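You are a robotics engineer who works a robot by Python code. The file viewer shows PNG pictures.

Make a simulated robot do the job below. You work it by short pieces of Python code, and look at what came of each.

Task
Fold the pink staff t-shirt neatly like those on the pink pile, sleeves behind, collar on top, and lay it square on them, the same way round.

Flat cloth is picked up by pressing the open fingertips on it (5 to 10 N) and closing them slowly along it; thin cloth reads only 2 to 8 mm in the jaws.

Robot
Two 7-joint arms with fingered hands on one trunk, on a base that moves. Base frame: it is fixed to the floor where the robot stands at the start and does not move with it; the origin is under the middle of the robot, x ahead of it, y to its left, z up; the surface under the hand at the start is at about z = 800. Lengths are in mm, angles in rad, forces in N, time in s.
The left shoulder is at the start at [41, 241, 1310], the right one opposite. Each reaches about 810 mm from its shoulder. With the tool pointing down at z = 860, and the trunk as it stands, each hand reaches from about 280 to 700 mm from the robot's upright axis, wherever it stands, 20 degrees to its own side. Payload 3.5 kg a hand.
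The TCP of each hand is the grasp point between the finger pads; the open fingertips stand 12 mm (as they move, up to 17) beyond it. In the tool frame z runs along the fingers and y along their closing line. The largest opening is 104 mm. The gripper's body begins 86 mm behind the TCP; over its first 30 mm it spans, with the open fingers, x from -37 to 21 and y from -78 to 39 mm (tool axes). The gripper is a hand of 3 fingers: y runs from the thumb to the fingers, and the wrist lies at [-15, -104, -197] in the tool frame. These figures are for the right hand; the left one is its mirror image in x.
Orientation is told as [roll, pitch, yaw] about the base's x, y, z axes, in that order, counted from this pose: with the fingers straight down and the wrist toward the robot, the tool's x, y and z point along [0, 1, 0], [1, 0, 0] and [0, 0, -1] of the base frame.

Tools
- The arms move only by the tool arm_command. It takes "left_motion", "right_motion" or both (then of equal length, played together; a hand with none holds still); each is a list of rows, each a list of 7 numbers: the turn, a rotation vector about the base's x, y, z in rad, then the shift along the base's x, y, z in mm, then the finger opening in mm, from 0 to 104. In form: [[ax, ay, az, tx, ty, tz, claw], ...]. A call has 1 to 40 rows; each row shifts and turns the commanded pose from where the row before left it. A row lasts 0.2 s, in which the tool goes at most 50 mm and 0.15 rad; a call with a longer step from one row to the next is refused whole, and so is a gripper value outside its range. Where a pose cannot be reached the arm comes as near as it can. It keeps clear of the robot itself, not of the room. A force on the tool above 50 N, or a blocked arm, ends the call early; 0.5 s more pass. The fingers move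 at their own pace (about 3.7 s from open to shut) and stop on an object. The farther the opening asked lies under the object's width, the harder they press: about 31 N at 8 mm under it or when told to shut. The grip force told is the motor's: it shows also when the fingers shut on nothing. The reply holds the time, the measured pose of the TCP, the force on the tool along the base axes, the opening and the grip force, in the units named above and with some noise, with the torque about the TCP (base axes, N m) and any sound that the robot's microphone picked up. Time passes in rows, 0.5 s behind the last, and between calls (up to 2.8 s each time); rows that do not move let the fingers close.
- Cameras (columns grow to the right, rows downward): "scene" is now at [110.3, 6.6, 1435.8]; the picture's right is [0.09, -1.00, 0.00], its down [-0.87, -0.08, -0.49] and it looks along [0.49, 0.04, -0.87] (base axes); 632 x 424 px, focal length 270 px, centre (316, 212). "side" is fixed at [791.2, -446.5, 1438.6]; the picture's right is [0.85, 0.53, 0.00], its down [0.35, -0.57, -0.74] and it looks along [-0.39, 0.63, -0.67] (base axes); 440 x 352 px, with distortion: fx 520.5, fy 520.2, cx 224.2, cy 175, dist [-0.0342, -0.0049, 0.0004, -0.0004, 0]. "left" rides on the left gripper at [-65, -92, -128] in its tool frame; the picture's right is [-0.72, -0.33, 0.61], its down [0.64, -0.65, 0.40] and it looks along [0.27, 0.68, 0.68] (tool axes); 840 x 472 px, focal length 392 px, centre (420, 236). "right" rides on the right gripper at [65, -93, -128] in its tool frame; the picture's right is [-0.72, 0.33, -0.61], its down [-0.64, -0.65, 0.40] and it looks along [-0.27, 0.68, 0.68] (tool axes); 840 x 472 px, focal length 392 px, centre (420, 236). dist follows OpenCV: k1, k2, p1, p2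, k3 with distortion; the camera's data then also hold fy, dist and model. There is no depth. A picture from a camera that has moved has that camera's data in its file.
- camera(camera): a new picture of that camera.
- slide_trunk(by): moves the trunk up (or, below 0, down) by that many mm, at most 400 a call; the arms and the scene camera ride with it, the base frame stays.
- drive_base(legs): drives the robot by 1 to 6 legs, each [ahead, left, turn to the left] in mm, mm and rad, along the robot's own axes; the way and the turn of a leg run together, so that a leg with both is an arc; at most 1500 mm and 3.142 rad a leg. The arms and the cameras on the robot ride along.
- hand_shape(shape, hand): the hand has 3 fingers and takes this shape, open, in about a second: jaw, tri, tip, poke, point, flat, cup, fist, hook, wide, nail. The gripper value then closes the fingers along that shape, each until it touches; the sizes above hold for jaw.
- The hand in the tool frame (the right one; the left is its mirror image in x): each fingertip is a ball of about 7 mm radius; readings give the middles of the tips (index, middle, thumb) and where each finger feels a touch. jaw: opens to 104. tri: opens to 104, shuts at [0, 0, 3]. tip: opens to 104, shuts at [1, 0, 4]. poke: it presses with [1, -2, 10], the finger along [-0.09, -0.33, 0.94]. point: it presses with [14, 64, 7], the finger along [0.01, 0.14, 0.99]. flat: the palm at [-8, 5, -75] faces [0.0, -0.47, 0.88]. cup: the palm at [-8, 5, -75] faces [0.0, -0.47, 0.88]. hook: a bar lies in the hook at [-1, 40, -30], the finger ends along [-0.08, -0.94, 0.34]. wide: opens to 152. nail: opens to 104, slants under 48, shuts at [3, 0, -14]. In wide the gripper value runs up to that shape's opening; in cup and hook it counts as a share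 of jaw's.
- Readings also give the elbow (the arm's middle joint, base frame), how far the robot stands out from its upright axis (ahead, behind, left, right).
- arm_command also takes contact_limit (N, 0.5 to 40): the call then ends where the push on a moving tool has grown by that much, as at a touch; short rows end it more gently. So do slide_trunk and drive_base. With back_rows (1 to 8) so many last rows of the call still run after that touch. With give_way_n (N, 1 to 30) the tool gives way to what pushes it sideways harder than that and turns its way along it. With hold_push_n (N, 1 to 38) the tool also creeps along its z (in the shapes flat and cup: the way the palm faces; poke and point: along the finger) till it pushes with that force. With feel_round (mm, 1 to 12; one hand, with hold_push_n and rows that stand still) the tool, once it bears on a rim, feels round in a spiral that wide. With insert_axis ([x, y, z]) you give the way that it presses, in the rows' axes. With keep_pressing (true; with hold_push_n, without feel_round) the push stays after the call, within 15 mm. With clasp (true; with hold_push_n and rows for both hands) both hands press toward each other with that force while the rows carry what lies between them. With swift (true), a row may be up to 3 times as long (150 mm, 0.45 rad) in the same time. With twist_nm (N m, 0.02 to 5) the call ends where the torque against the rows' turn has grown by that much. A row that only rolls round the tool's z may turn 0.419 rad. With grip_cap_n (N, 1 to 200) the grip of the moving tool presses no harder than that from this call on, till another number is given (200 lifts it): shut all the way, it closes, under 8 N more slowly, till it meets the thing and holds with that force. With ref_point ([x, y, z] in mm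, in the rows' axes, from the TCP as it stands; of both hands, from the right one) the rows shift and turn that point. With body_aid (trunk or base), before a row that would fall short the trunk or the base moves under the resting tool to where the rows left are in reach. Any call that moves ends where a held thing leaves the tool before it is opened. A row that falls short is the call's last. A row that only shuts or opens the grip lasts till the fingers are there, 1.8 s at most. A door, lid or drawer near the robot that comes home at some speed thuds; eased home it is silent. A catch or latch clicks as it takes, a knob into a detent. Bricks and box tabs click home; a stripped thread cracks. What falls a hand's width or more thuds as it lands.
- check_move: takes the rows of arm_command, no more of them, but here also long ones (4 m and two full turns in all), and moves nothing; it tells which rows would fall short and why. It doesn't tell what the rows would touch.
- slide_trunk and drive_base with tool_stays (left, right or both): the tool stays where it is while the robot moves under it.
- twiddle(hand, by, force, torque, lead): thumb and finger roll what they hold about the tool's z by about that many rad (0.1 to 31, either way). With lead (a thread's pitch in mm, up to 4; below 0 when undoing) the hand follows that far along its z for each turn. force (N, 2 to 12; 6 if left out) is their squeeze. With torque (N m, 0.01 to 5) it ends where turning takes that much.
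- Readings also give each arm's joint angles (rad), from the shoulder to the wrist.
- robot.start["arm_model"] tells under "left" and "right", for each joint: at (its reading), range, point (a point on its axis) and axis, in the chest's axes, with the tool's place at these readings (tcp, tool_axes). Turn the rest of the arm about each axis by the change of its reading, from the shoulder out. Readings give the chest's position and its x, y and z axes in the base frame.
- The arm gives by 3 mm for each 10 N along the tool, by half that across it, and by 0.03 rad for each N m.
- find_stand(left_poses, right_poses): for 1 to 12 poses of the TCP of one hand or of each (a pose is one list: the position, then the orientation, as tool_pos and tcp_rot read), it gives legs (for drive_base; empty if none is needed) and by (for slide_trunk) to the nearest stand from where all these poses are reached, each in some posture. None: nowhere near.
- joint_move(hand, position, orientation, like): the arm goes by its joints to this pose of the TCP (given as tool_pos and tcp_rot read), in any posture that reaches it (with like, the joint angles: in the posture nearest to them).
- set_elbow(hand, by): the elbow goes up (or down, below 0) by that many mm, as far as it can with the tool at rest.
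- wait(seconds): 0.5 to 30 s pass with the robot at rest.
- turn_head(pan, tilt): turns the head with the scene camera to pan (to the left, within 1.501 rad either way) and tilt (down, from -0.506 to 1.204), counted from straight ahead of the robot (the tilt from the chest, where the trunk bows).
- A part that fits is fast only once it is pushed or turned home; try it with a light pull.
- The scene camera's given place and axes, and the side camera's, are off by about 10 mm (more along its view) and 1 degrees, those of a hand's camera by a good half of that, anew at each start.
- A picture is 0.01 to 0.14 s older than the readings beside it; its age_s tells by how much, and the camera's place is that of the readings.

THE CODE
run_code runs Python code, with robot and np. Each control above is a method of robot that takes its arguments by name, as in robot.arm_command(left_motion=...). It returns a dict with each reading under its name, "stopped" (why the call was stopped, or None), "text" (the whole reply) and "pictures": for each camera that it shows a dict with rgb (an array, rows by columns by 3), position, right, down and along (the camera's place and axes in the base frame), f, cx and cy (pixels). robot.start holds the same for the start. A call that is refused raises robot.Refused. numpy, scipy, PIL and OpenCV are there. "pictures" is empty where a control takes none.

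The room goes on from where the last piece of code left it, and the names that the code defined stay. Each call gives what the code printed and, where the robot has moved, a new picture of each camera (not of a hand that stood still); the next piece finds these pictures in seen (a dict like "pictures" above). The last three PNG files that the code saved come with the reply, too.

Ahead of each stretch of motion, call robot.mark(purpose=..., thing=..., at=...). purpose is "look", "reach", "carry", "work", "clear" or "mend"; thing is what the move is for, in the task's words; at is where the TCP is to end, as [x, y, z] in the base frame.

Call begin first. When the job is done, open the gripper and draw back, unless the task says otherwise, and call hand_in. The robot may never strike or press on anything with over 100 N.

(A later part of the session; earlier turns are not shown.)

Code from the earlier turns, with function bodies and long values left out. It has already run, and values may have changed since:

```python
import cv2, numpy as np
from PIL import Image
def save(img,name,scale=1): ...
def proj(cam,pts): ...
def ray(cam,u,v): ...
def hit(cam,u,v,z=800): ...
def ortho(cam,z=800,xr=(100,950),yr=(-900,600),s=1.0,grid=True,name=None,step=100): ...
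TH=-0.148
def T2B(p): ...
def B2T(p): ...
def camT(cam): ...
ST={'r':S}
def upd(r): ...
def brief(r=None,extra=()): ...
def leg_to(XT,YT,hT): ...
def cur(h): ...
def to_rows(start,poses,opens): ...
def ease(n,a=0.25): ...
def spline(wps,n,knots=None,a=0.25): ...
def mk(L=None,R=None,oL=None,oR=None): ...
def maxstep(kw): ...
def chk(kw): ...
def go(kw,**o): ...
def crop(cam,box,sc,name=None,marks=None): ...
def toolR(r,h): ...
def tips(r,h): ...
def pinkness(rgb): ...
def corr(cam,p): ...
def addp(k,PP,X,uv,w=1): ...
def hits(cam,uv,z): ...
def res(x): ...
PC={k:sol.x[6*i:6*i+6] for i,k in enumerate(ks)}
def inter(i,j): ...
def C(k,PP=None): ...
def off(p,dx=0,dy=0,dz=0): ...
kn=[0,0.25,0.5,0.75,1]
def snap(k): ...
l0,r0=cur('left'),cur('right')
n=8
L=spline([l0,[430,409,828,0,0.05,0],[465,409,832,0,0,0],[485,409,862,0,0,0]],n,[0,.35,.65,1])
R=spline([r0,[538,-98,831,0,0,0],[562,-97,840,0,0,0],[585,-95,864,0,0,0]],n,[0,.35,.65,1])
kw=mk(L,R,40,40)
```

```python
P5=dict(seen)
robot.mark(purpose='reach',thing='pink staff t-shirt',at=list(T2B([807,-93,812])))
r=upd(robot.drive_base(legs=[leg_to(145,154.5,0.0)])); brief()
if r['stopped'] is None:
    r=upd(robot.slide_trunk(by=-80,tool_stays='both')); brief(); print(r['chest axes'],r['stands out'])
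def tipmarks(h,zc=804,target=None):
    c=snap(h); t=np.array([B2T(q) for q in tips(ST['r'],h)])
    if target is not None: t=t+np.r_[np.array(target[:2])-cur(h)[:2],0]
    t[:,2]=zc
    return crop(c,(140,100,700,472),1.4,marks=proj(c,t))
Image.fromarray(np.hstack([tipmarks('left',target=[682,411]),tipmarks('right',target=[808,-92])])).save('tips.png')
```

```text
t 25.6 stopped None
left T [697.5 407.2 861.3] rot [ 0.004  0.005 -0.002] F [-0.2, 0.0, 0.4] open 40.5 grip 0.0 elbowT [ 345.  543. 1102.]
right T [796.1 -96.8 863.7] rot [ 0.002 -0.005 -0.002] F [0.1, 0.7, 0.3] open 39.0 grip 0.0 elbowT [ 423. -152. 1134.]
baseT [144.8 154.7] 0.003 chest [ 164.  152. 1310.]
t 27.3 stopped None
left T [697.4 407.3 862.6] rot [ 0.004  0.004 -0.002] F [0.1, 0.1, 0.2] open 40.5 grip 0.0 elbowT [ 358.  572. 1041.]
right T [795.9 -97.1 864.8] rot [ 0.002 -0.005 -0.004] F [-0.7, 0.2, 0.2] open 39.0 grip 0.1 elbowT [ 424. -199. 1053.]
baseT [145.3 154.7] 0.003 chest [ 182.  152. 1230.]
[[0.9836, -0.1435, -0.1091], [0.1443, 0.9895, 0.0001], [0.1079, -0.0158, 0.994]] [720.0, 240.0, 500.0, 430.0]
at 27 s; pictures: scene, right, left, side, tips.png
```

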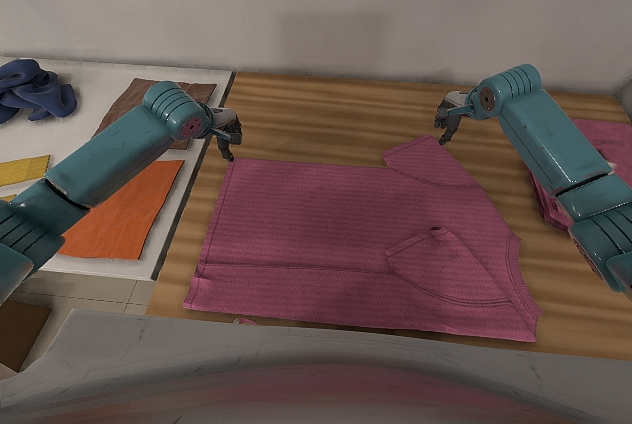

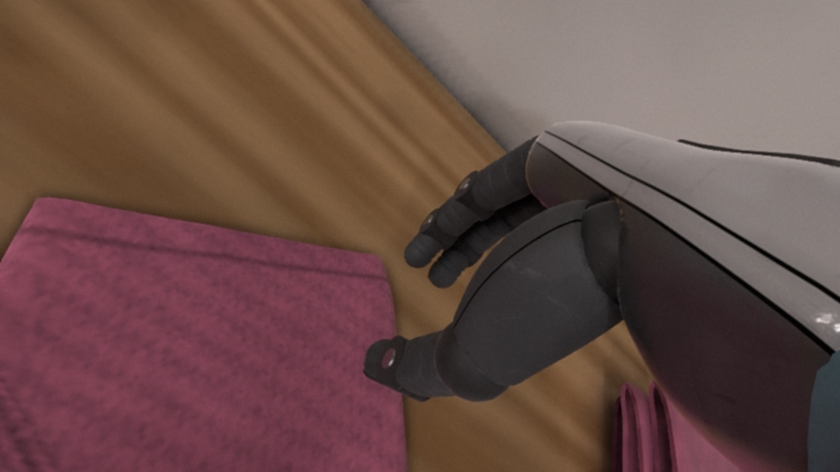

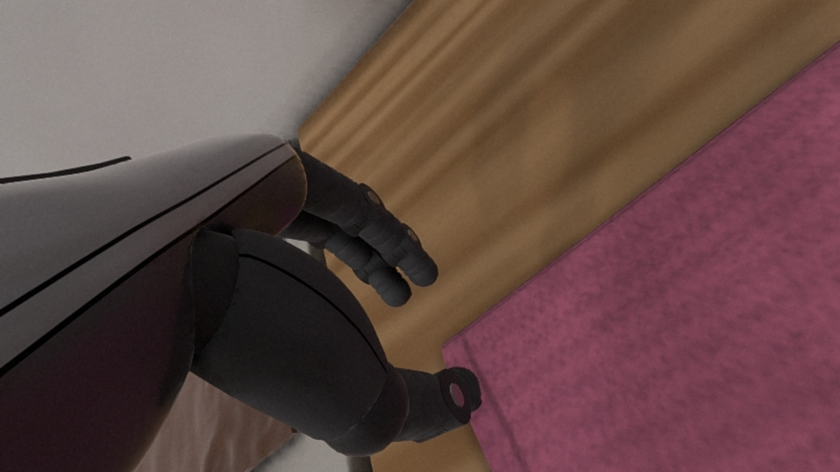

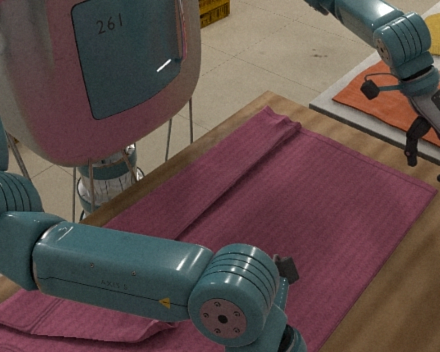

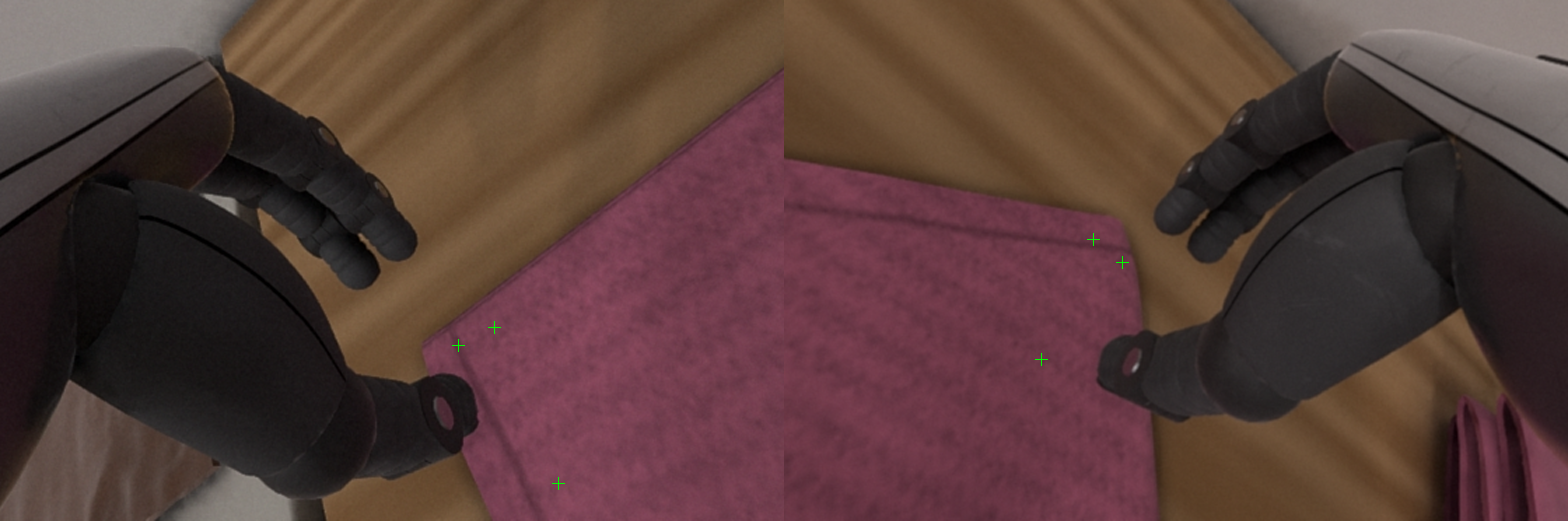

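```python
P6=dict(seen)
ortho(C('scene'),z=804,xr=(250,950),yr=(-400,520),s=1.4,step=50,name='o_scene0.png')
kw=mk(spline([cur('left'),[682,411,818,0,0,0]],4),spline([cur('right'),[807,-90,818,0,0,0]],4),40,40)
if chk(kw):
    go(kw)
    rows=[[0,0,0,0,0,0,40]]*3+[[0,0,0,0,0,0,o] for o in (35,30,25,20,15,10,5,0,0)]
    r=go(dict(left_motion=rows,right_motion=rows),hold_push_n=6,grip_cap_n=14)
    ortho(snap('scene'),z=804,xr=(250,950),yr=(-400,520),s=1.4,step=50,name='o_scene.png')
```

```text
{'left_motion': (np.float64(15.8), np.float64(0.002), 4), 'right_motion': (np.float64(16.2), np.float64(0.002), 4)} every row is in reach
t 28.6 stopped None
left T [681.7 410.9 816.8] rot [ 0.004  0.004 -0.004] F [-0.3, 0.2, 0.4] open 40.5 grip 0.0 elbowT [ 339.  571. 1027.]
right T [807.2 -89.8 817.7] rot [ 0.002 -0.005 -0.002] F [-0.5, 1.1, 0.8] open 39.0 grip 0.2 elbowT [ 432. -172. 1049.]
baseT [145.3 154.7] 0.003 chest [ 182.  152. 1230.]
t 32.5 stopped None
left T [682.5 411.1 812.6] rot [ 0.002 -0.004 -0.002] F [0.9, -0.2, 7.6] open 8.0 grip 14.0 elbowT [ 339.  570. 1025.]
right T [807.5 -88.6 811.5] rot [ 0.003 -0.003 -0.002] F [-1.2, 1.2, 7.1] open 9.6 grip 14.7 elbowT [ 433. -167. 1049.]
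baseT [145.3 154.7] 0.003 chest [ 181.  152. 1230.]
at 33 s; pictures: scene, right, left, side, o_scene0.png, o_scene.png
```

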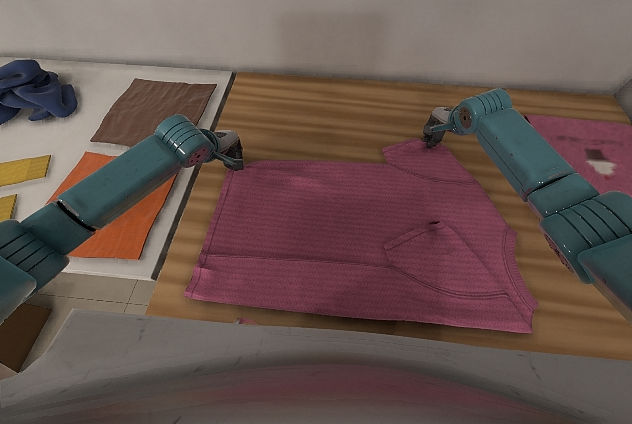

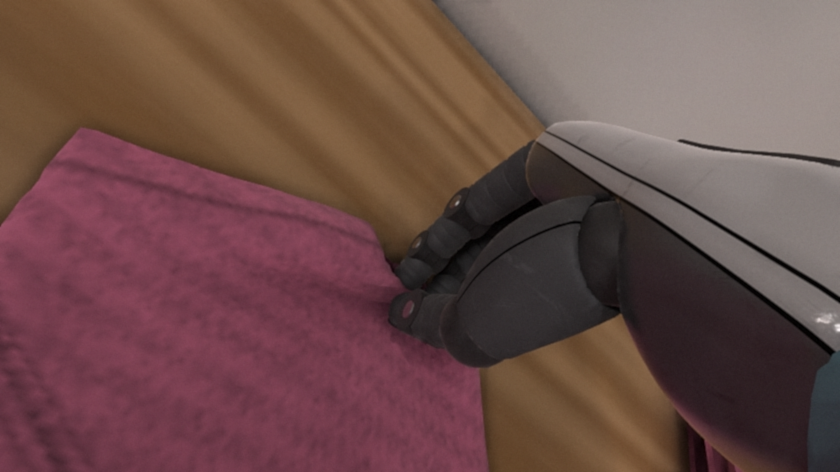

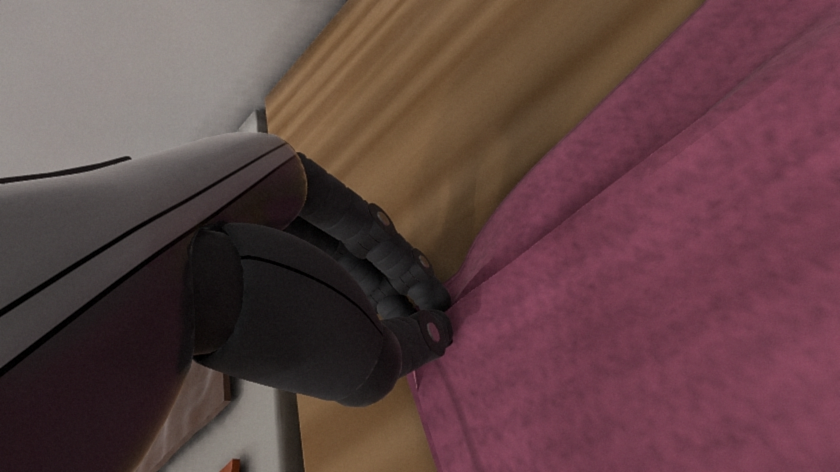

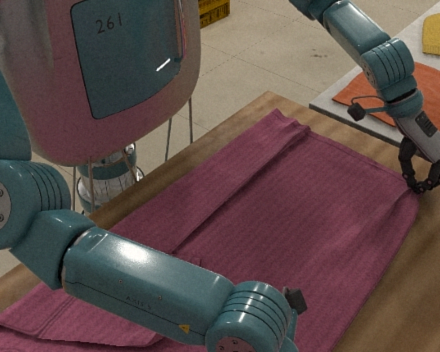

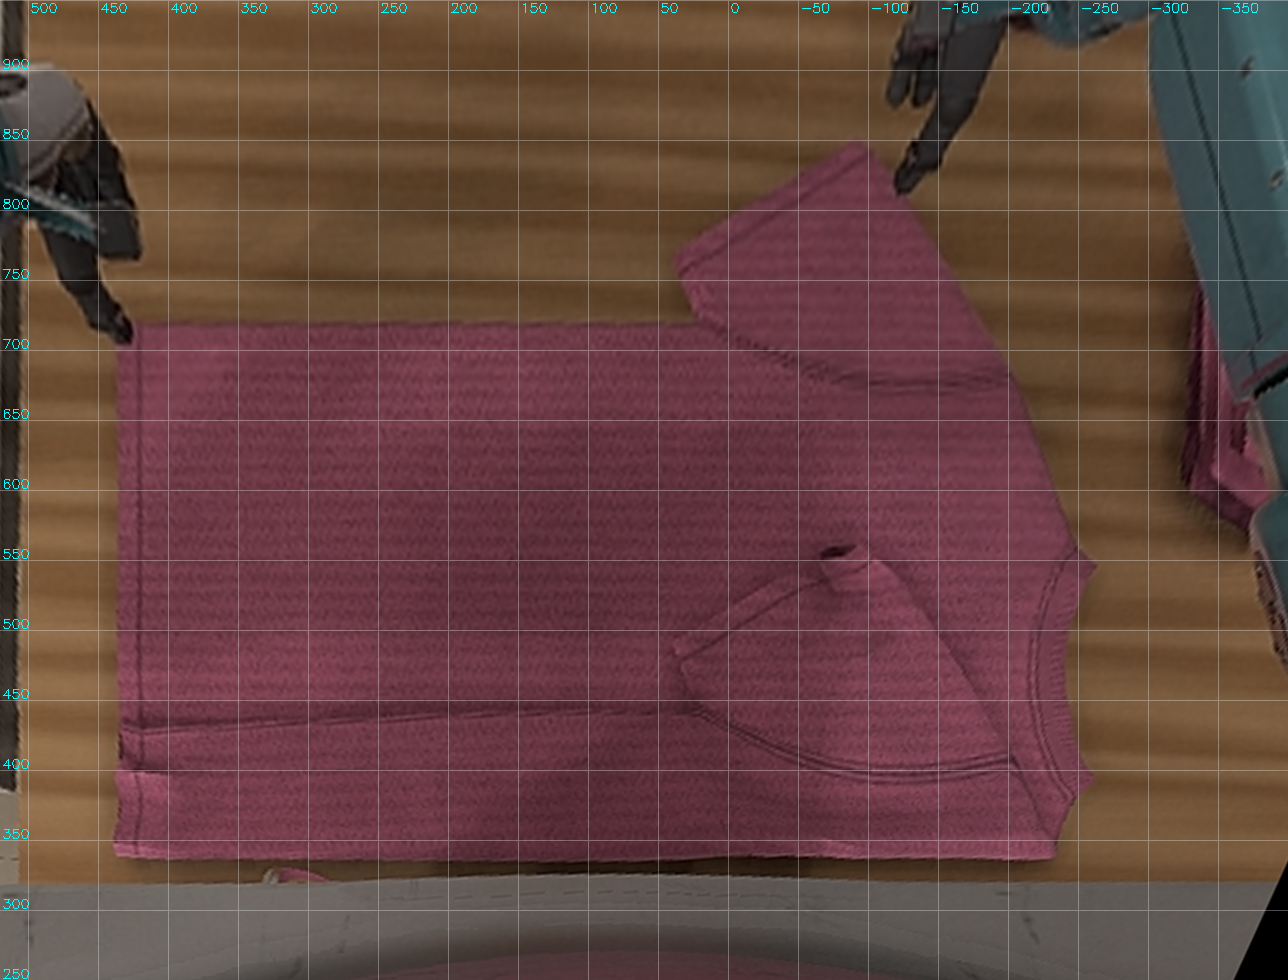

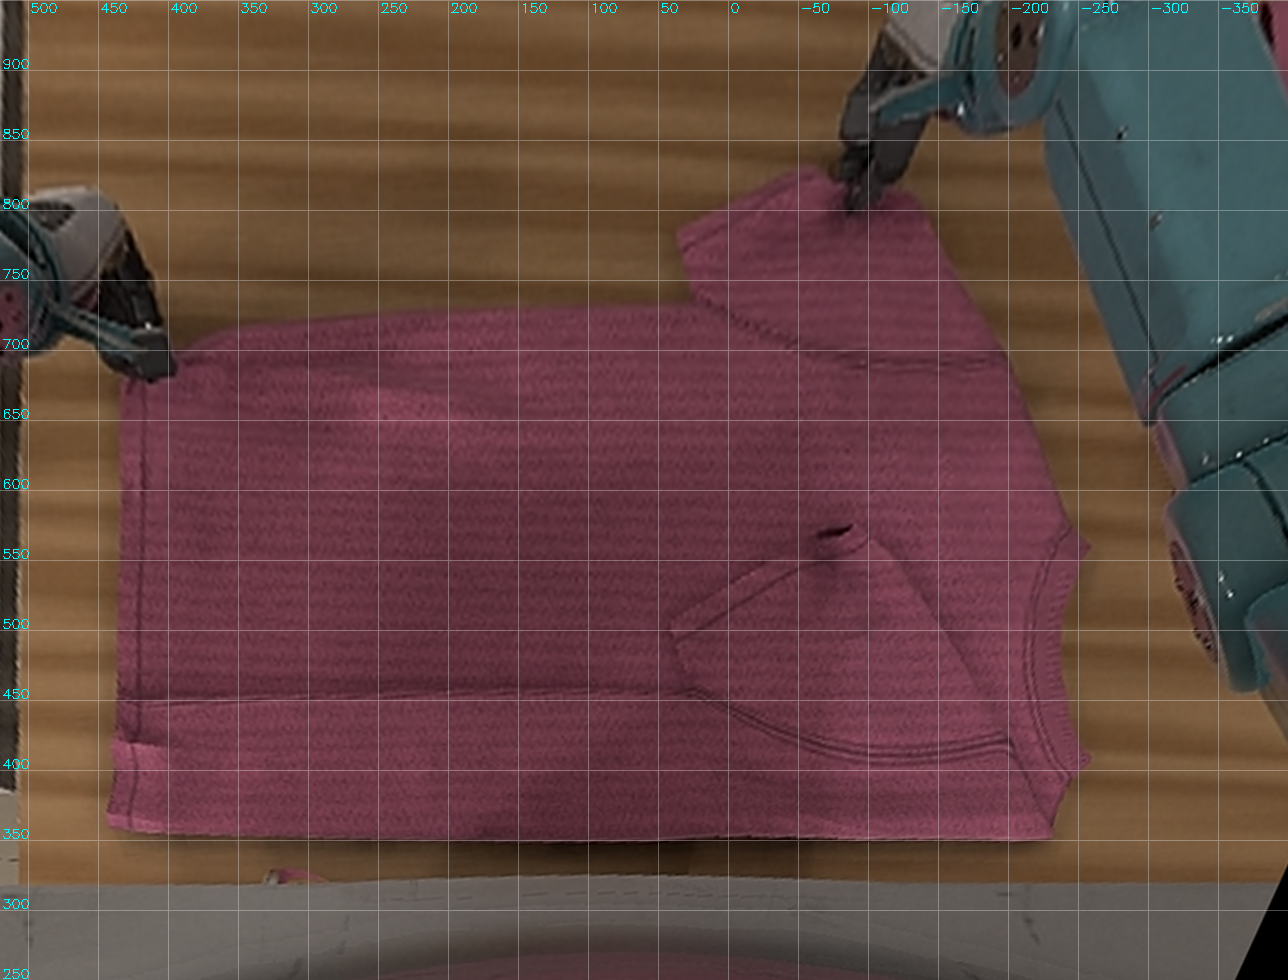

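```python
l0,r0=cur('left'),cur('right')
n=16; kn=[0,0.25,0.5,0.75,1]
L=spline([l0,[662,411,846,0,-0.05,0],[630,411,866,0,-0.2,0],[600,411,856,0,-0.35,0],[590,411,829,0,-0.4,0]],n,kn)
R=spline([r0,[730,-88,905,0,0,0],[625,-88,975,0,-0.08,0],[520,-88,922,0,-0.2,0],[453,-88,834,0,-0.25,0]],n,kn)
kw=mk(L,R,0,0)
if chk(kw):
    robot.mark(purpose='work',thing='pink staff t-shirt',at=list(T2B([453,-88,834])))
    r=go(kw)
    ortho(snap('scene'),z=806,xr=(250,950),yr=(-400,520),s=1.4,step=50,name='o_scene.png')
```

```text
{'left_motion': (np.float64(13.5), np.float64(0.055), 16), 'right_motion': (np.float64(45.0), np.float64(0.045), 16)} right hand would fall short: row 11, 12, 13 (row 11: joint 4 at its end (1 is at the shoulder); short by 27.0 mm and 0.017 rad; another posture of the arm reaches the last pose; with body_aid the robot looks for a place from which the rows are in reach)
at 33 s; pictures: scene, side
```

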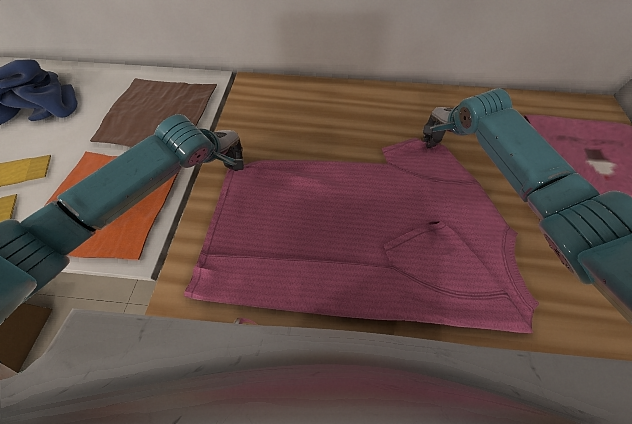

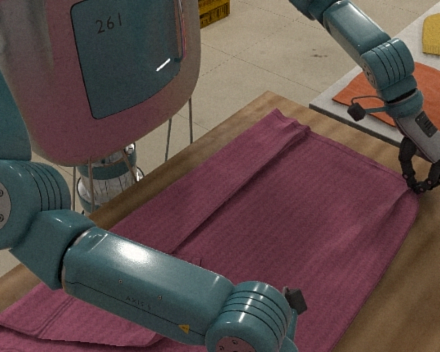

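```python
R=spline([r0,[735,-88,895,0,0,0],[630,-88,950,0,0.0,0],[525,-88,900,0,0.0,0],[453,-88,834,0,-0.1,0]],n,kn)
kw=mk(L,R,0,0)
if chk(kw):
    robot.mark(purpose='work',thing='pink staff t-shirt',at=list(T2B([453,-88,834])))
    r=go(kw)
    ortho(snap('scene'),z=806,xr=(250,950),yr=(-400,520),s=1.4,step=50,name='o_scene.png')
```

```text
{'left_motion': (np.float64(13.5), np.float64(0.055), 16), 'right_motion': (np.float64(41.8), np.float64(0.03), 16)} every row is in reach
t 36.5 stopped None
left T [589.8 410.2 825.3] rot [-0.005 -0.393  0.   ] F [-0.1, -0.2, -0.1] open 5.1 grip 14.0 elbowT [ 213.  610. 1019.]
right T [452.6 -89.1 830.1] rot [-0.002 -0.094  0.005] F [0.5, 0.3, 0.7] open 7.9 grip 14.4 elbowT [ 175. -335. 1054.]
baseT [145.3 154.7] 0.003 chest [ 182.  152. 1231.]
at 37 s; pictures: scene, right, left, side, o_scene.png
```

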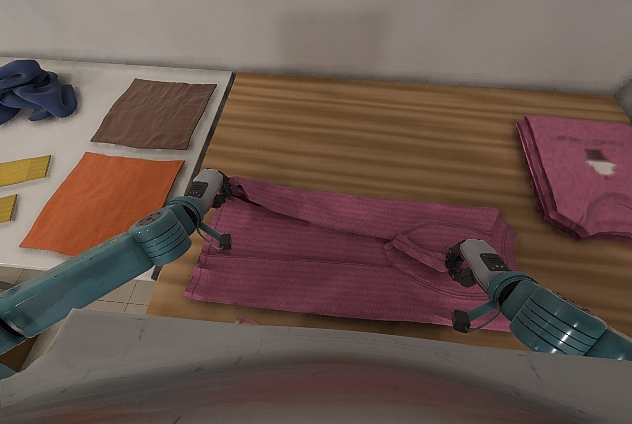

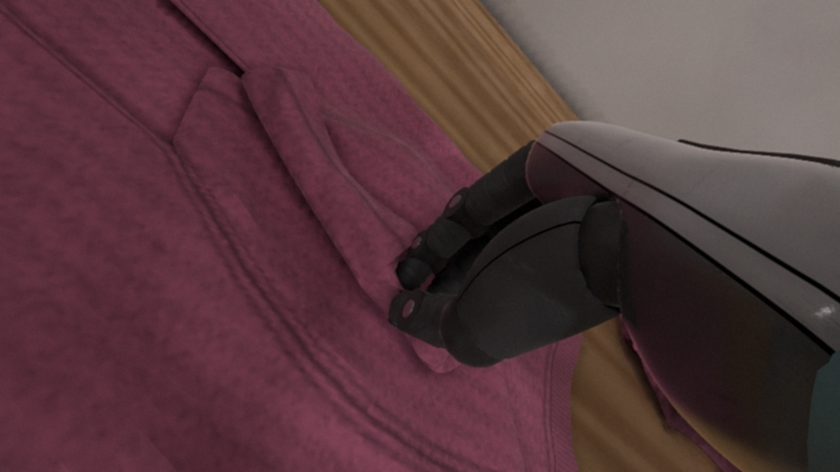

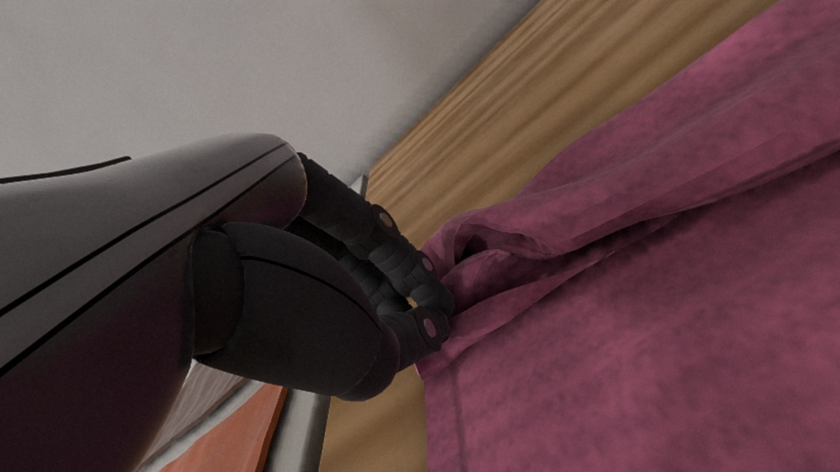

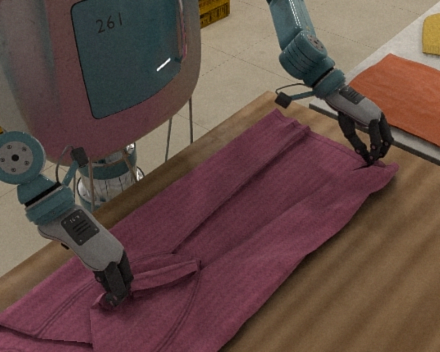

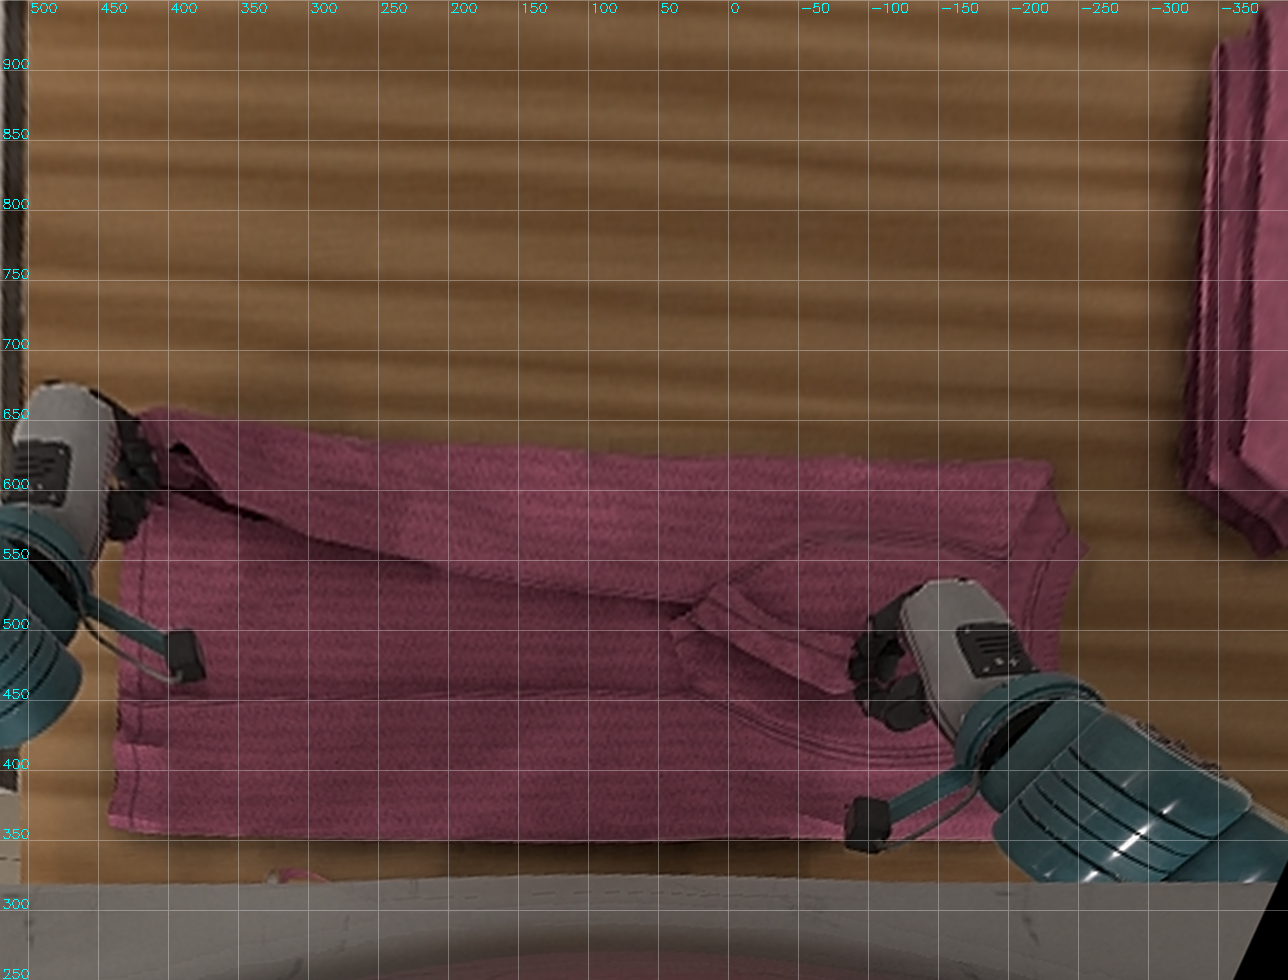

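```python
P7=dict(seen)
crop(P7['left'],(360,100,840,440),3,'a.png')
crop(P7['side'],(270,110,430,250),7,'b.png')
crop(P7['scene'],(190,160,320,250),9,'c.png')
print(ST['r']['left_fingertips'])
```

```text
[[-6.1, 6.5, 2.1], [10.4, 8.4, 2.6], [-0.2, -0.1, 0.4]]
at 37 s; pictures: a.png, b.png, c.png
```

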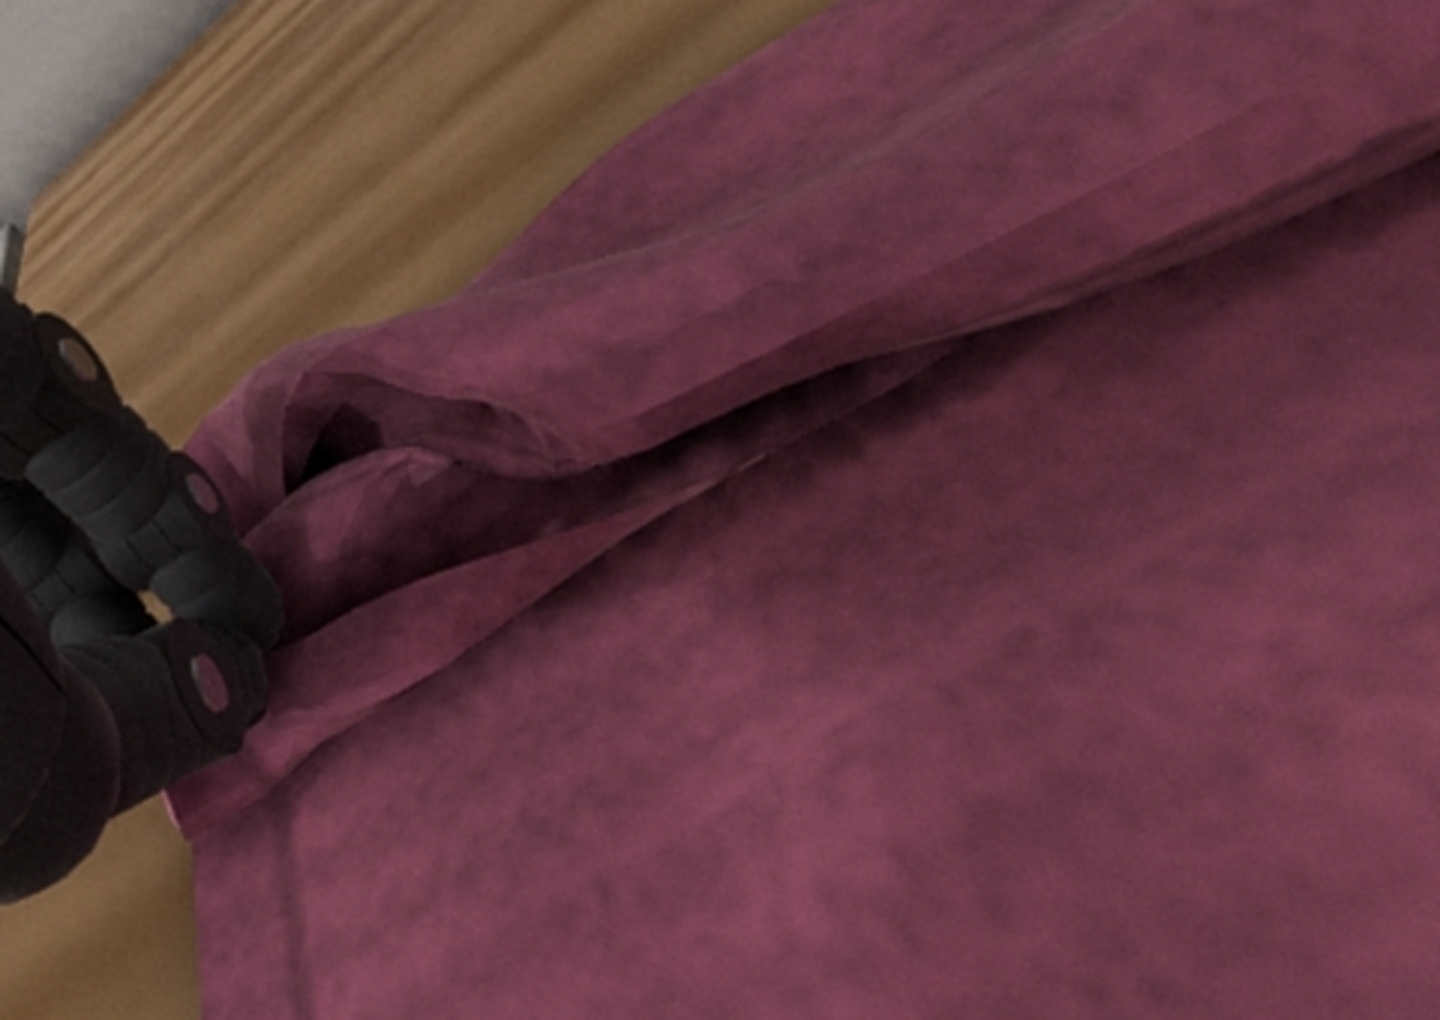

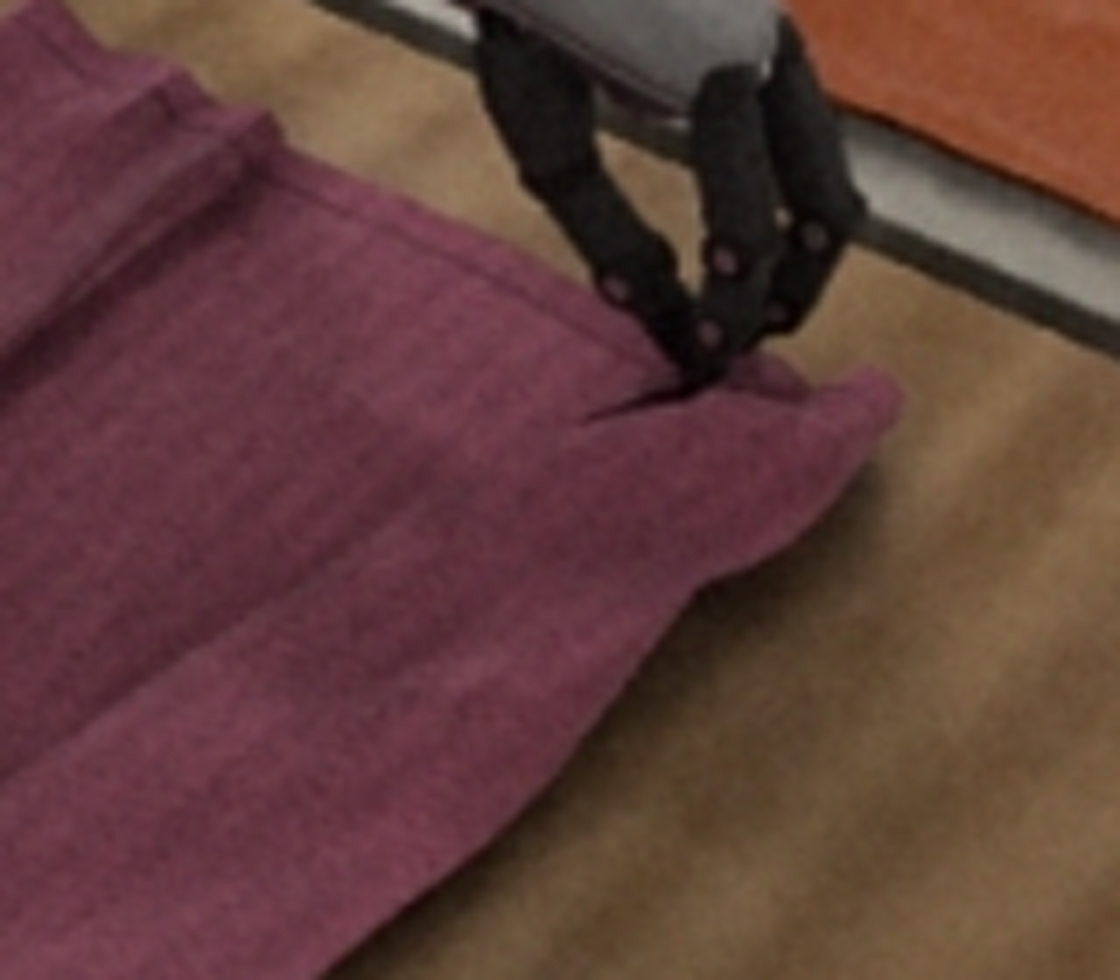

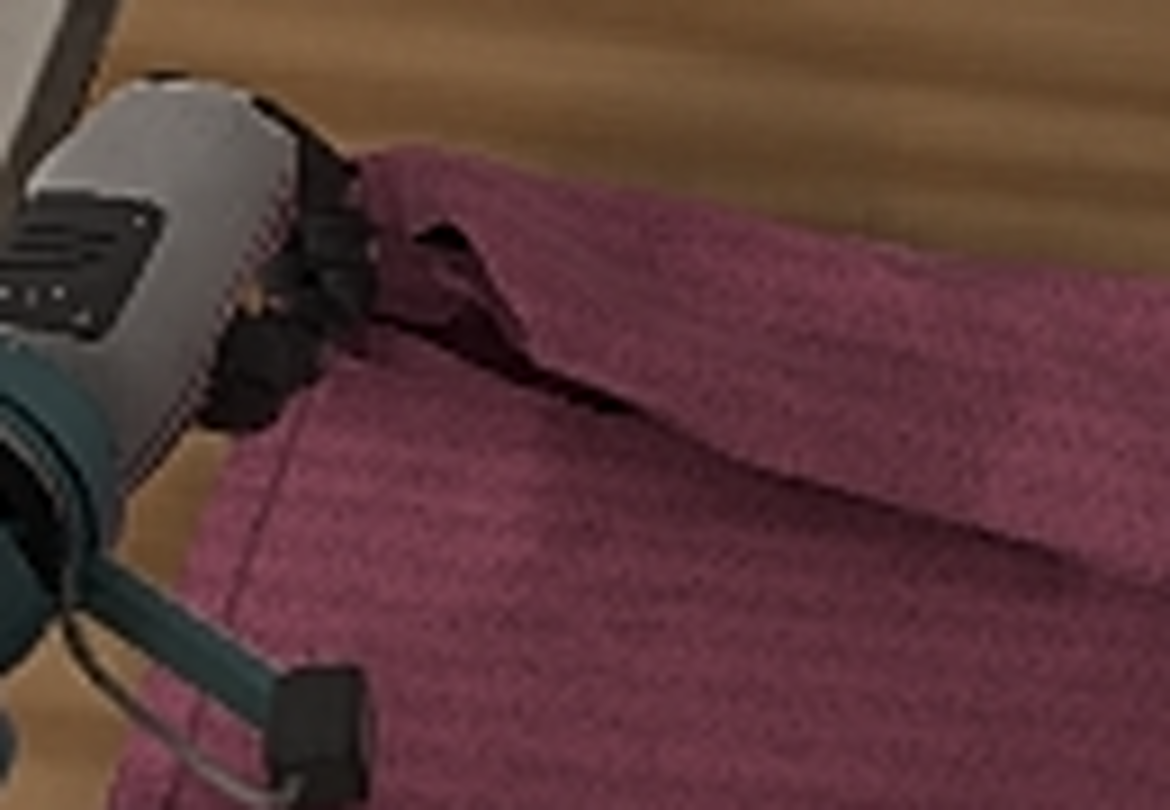

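```python
l0,r0=cur('left'),cur('right')
n=8
L=spline([l0,[590,411,830,0,-0.25,0],[596,411,836,0,-0.1,0]],n,[0,.5,1]); R=spline([r0,[450,-88,836,0,0,0]],n)
kw=mk(L,R,56,56)
robot.mark(purpose='clear',thing='pink staff t-shirt',at=list(T2B([450,-88,836])))
r=go(kw)
im=ortho(snap('scene'),z=806,xr=(250,750),yr=(-400,520),s=1.5,step=50,name='o_scene.png')
crop(snap('side'),(270,110,430,250),6,'b.png')
```

```text
t 38.5 stopped None
left T [595.7 411.7 835.5] rot [ 0.    -0.103  0.005] F [-0.1, 0.2, 0.0] open 54.5 grip 0.1 elbowT [ 266.  616. 1035.]
right T [450.7 -87.8 836.2] rot [-0.002 -0.007 -0.002] F [0.4, 0.1, 0.2] open 54.0 grip 0.1 elbowT [ 192. -335. 1053.]
baseT [145.3 154.7] 0.003 chest [ 182.  152. 1231.]
at 39 s; pictures: scene, right, left, side, o_scene.png, b.png
```

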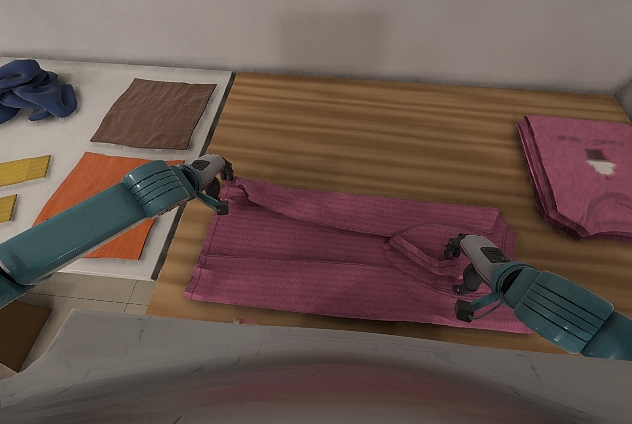

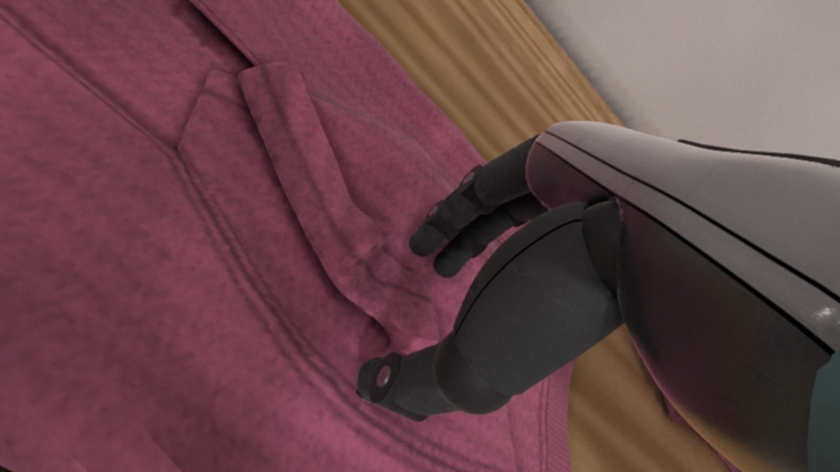

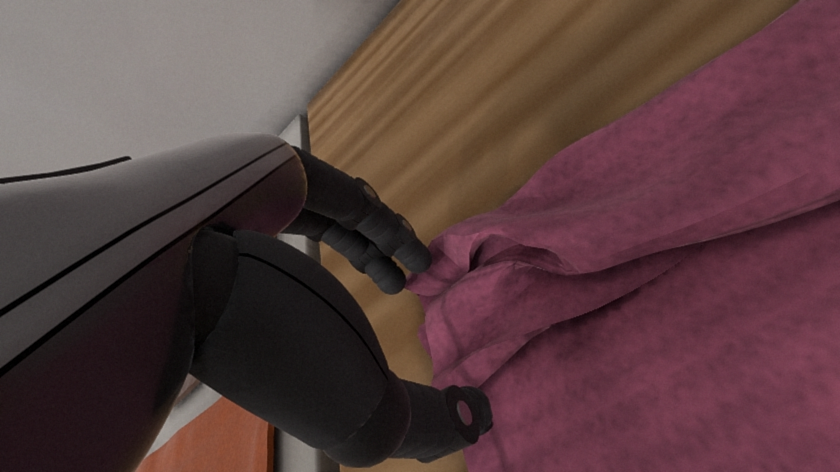

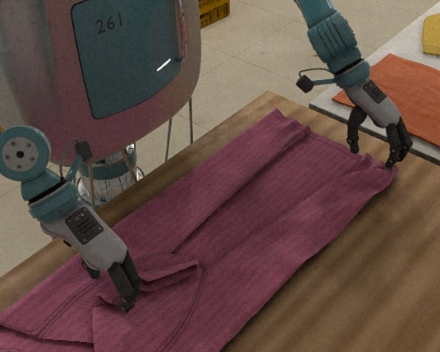

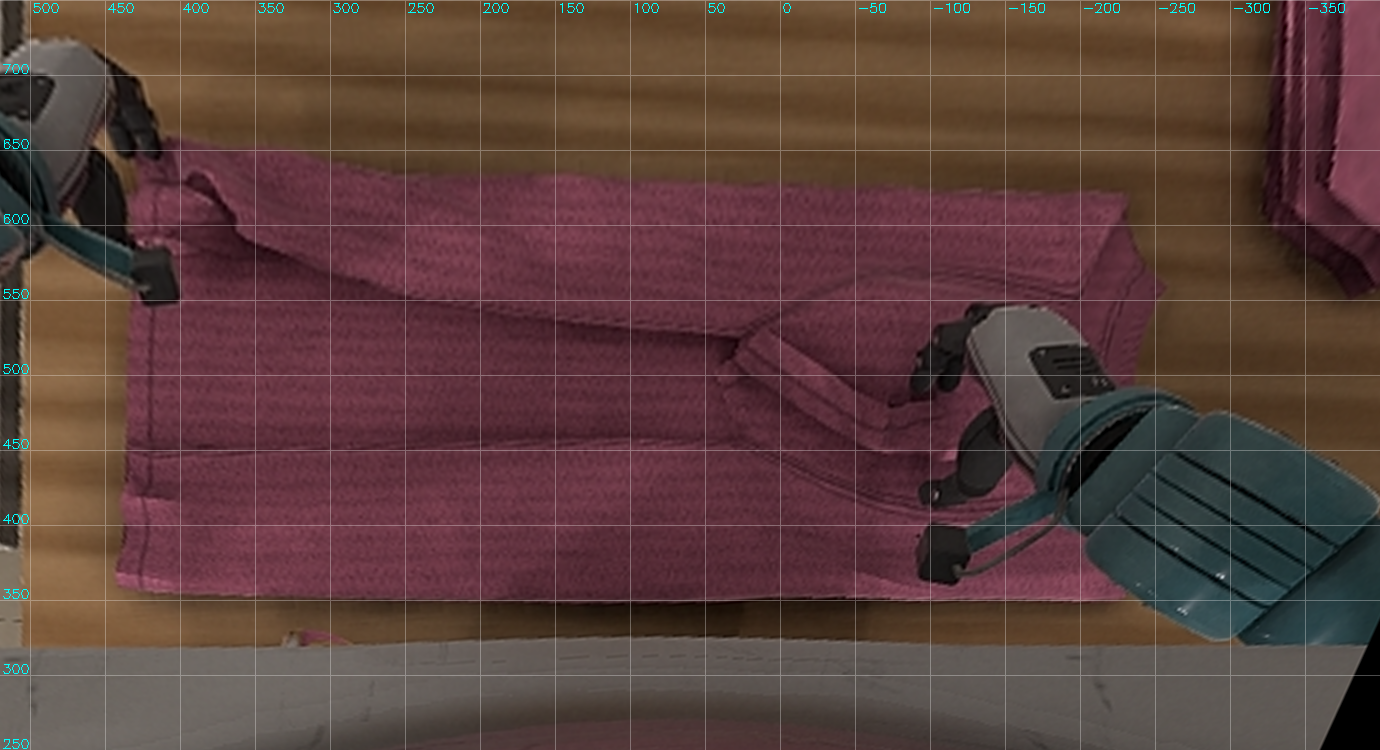

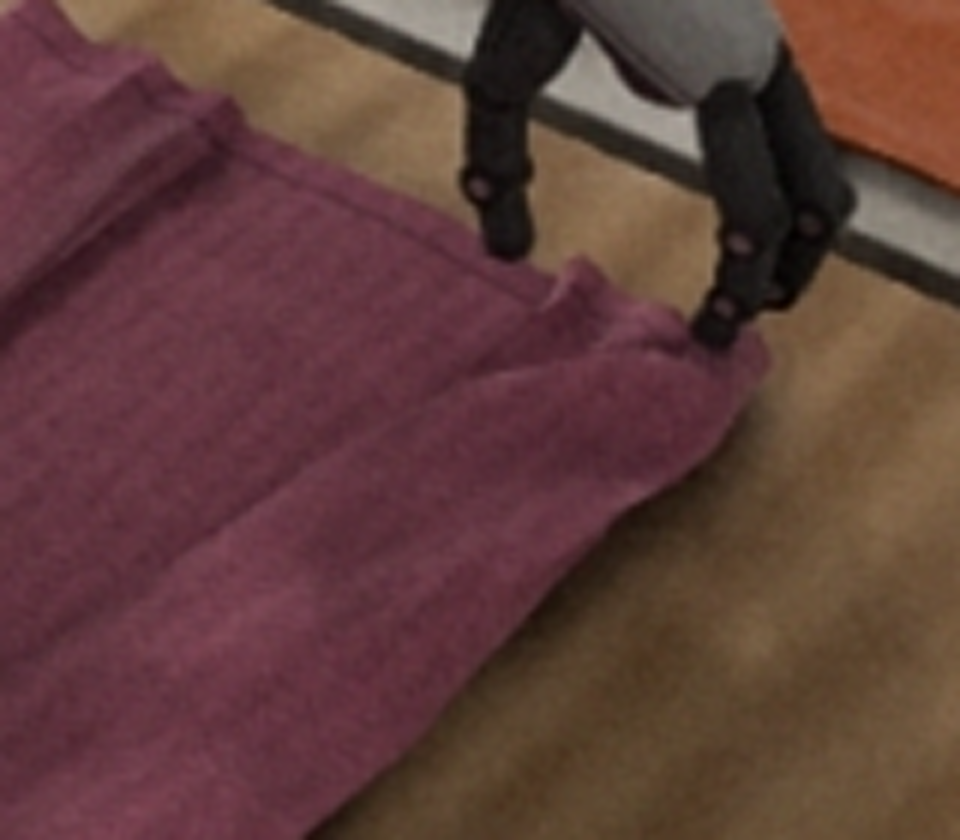

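```python
P8=dict(seen)
def avg(k,n=4):
    cs=[robot.camera(camera=k)['pictures'][k] for _ in range(n)]
    c=corr(camT(cs[-1]),PC[k]); c['rgb']=np.mean([x['rgb'].astype(float) for x in cs],0).astype(np.uint8); return c
def enh(im,g=1.7): return np.clip(im.astype(float)*g,0,255).astype(np.uint8)
cl=avg('left'); cr=avg('right')
Image.fromarray(enh(crop(cl,(380,170,680,440),4.5))).save('a.png')
Image.fromarray(enh(crop(cr,(160,20,520,420),3))).save('b.png')
Image.fromarray(enh(ortho(cl,z=812,xr=(520,720),yr=(200,480),s=4,step=20))).save('c.png')
```

```text
at 39 s; pictures: a.png, b.png, c.png
```

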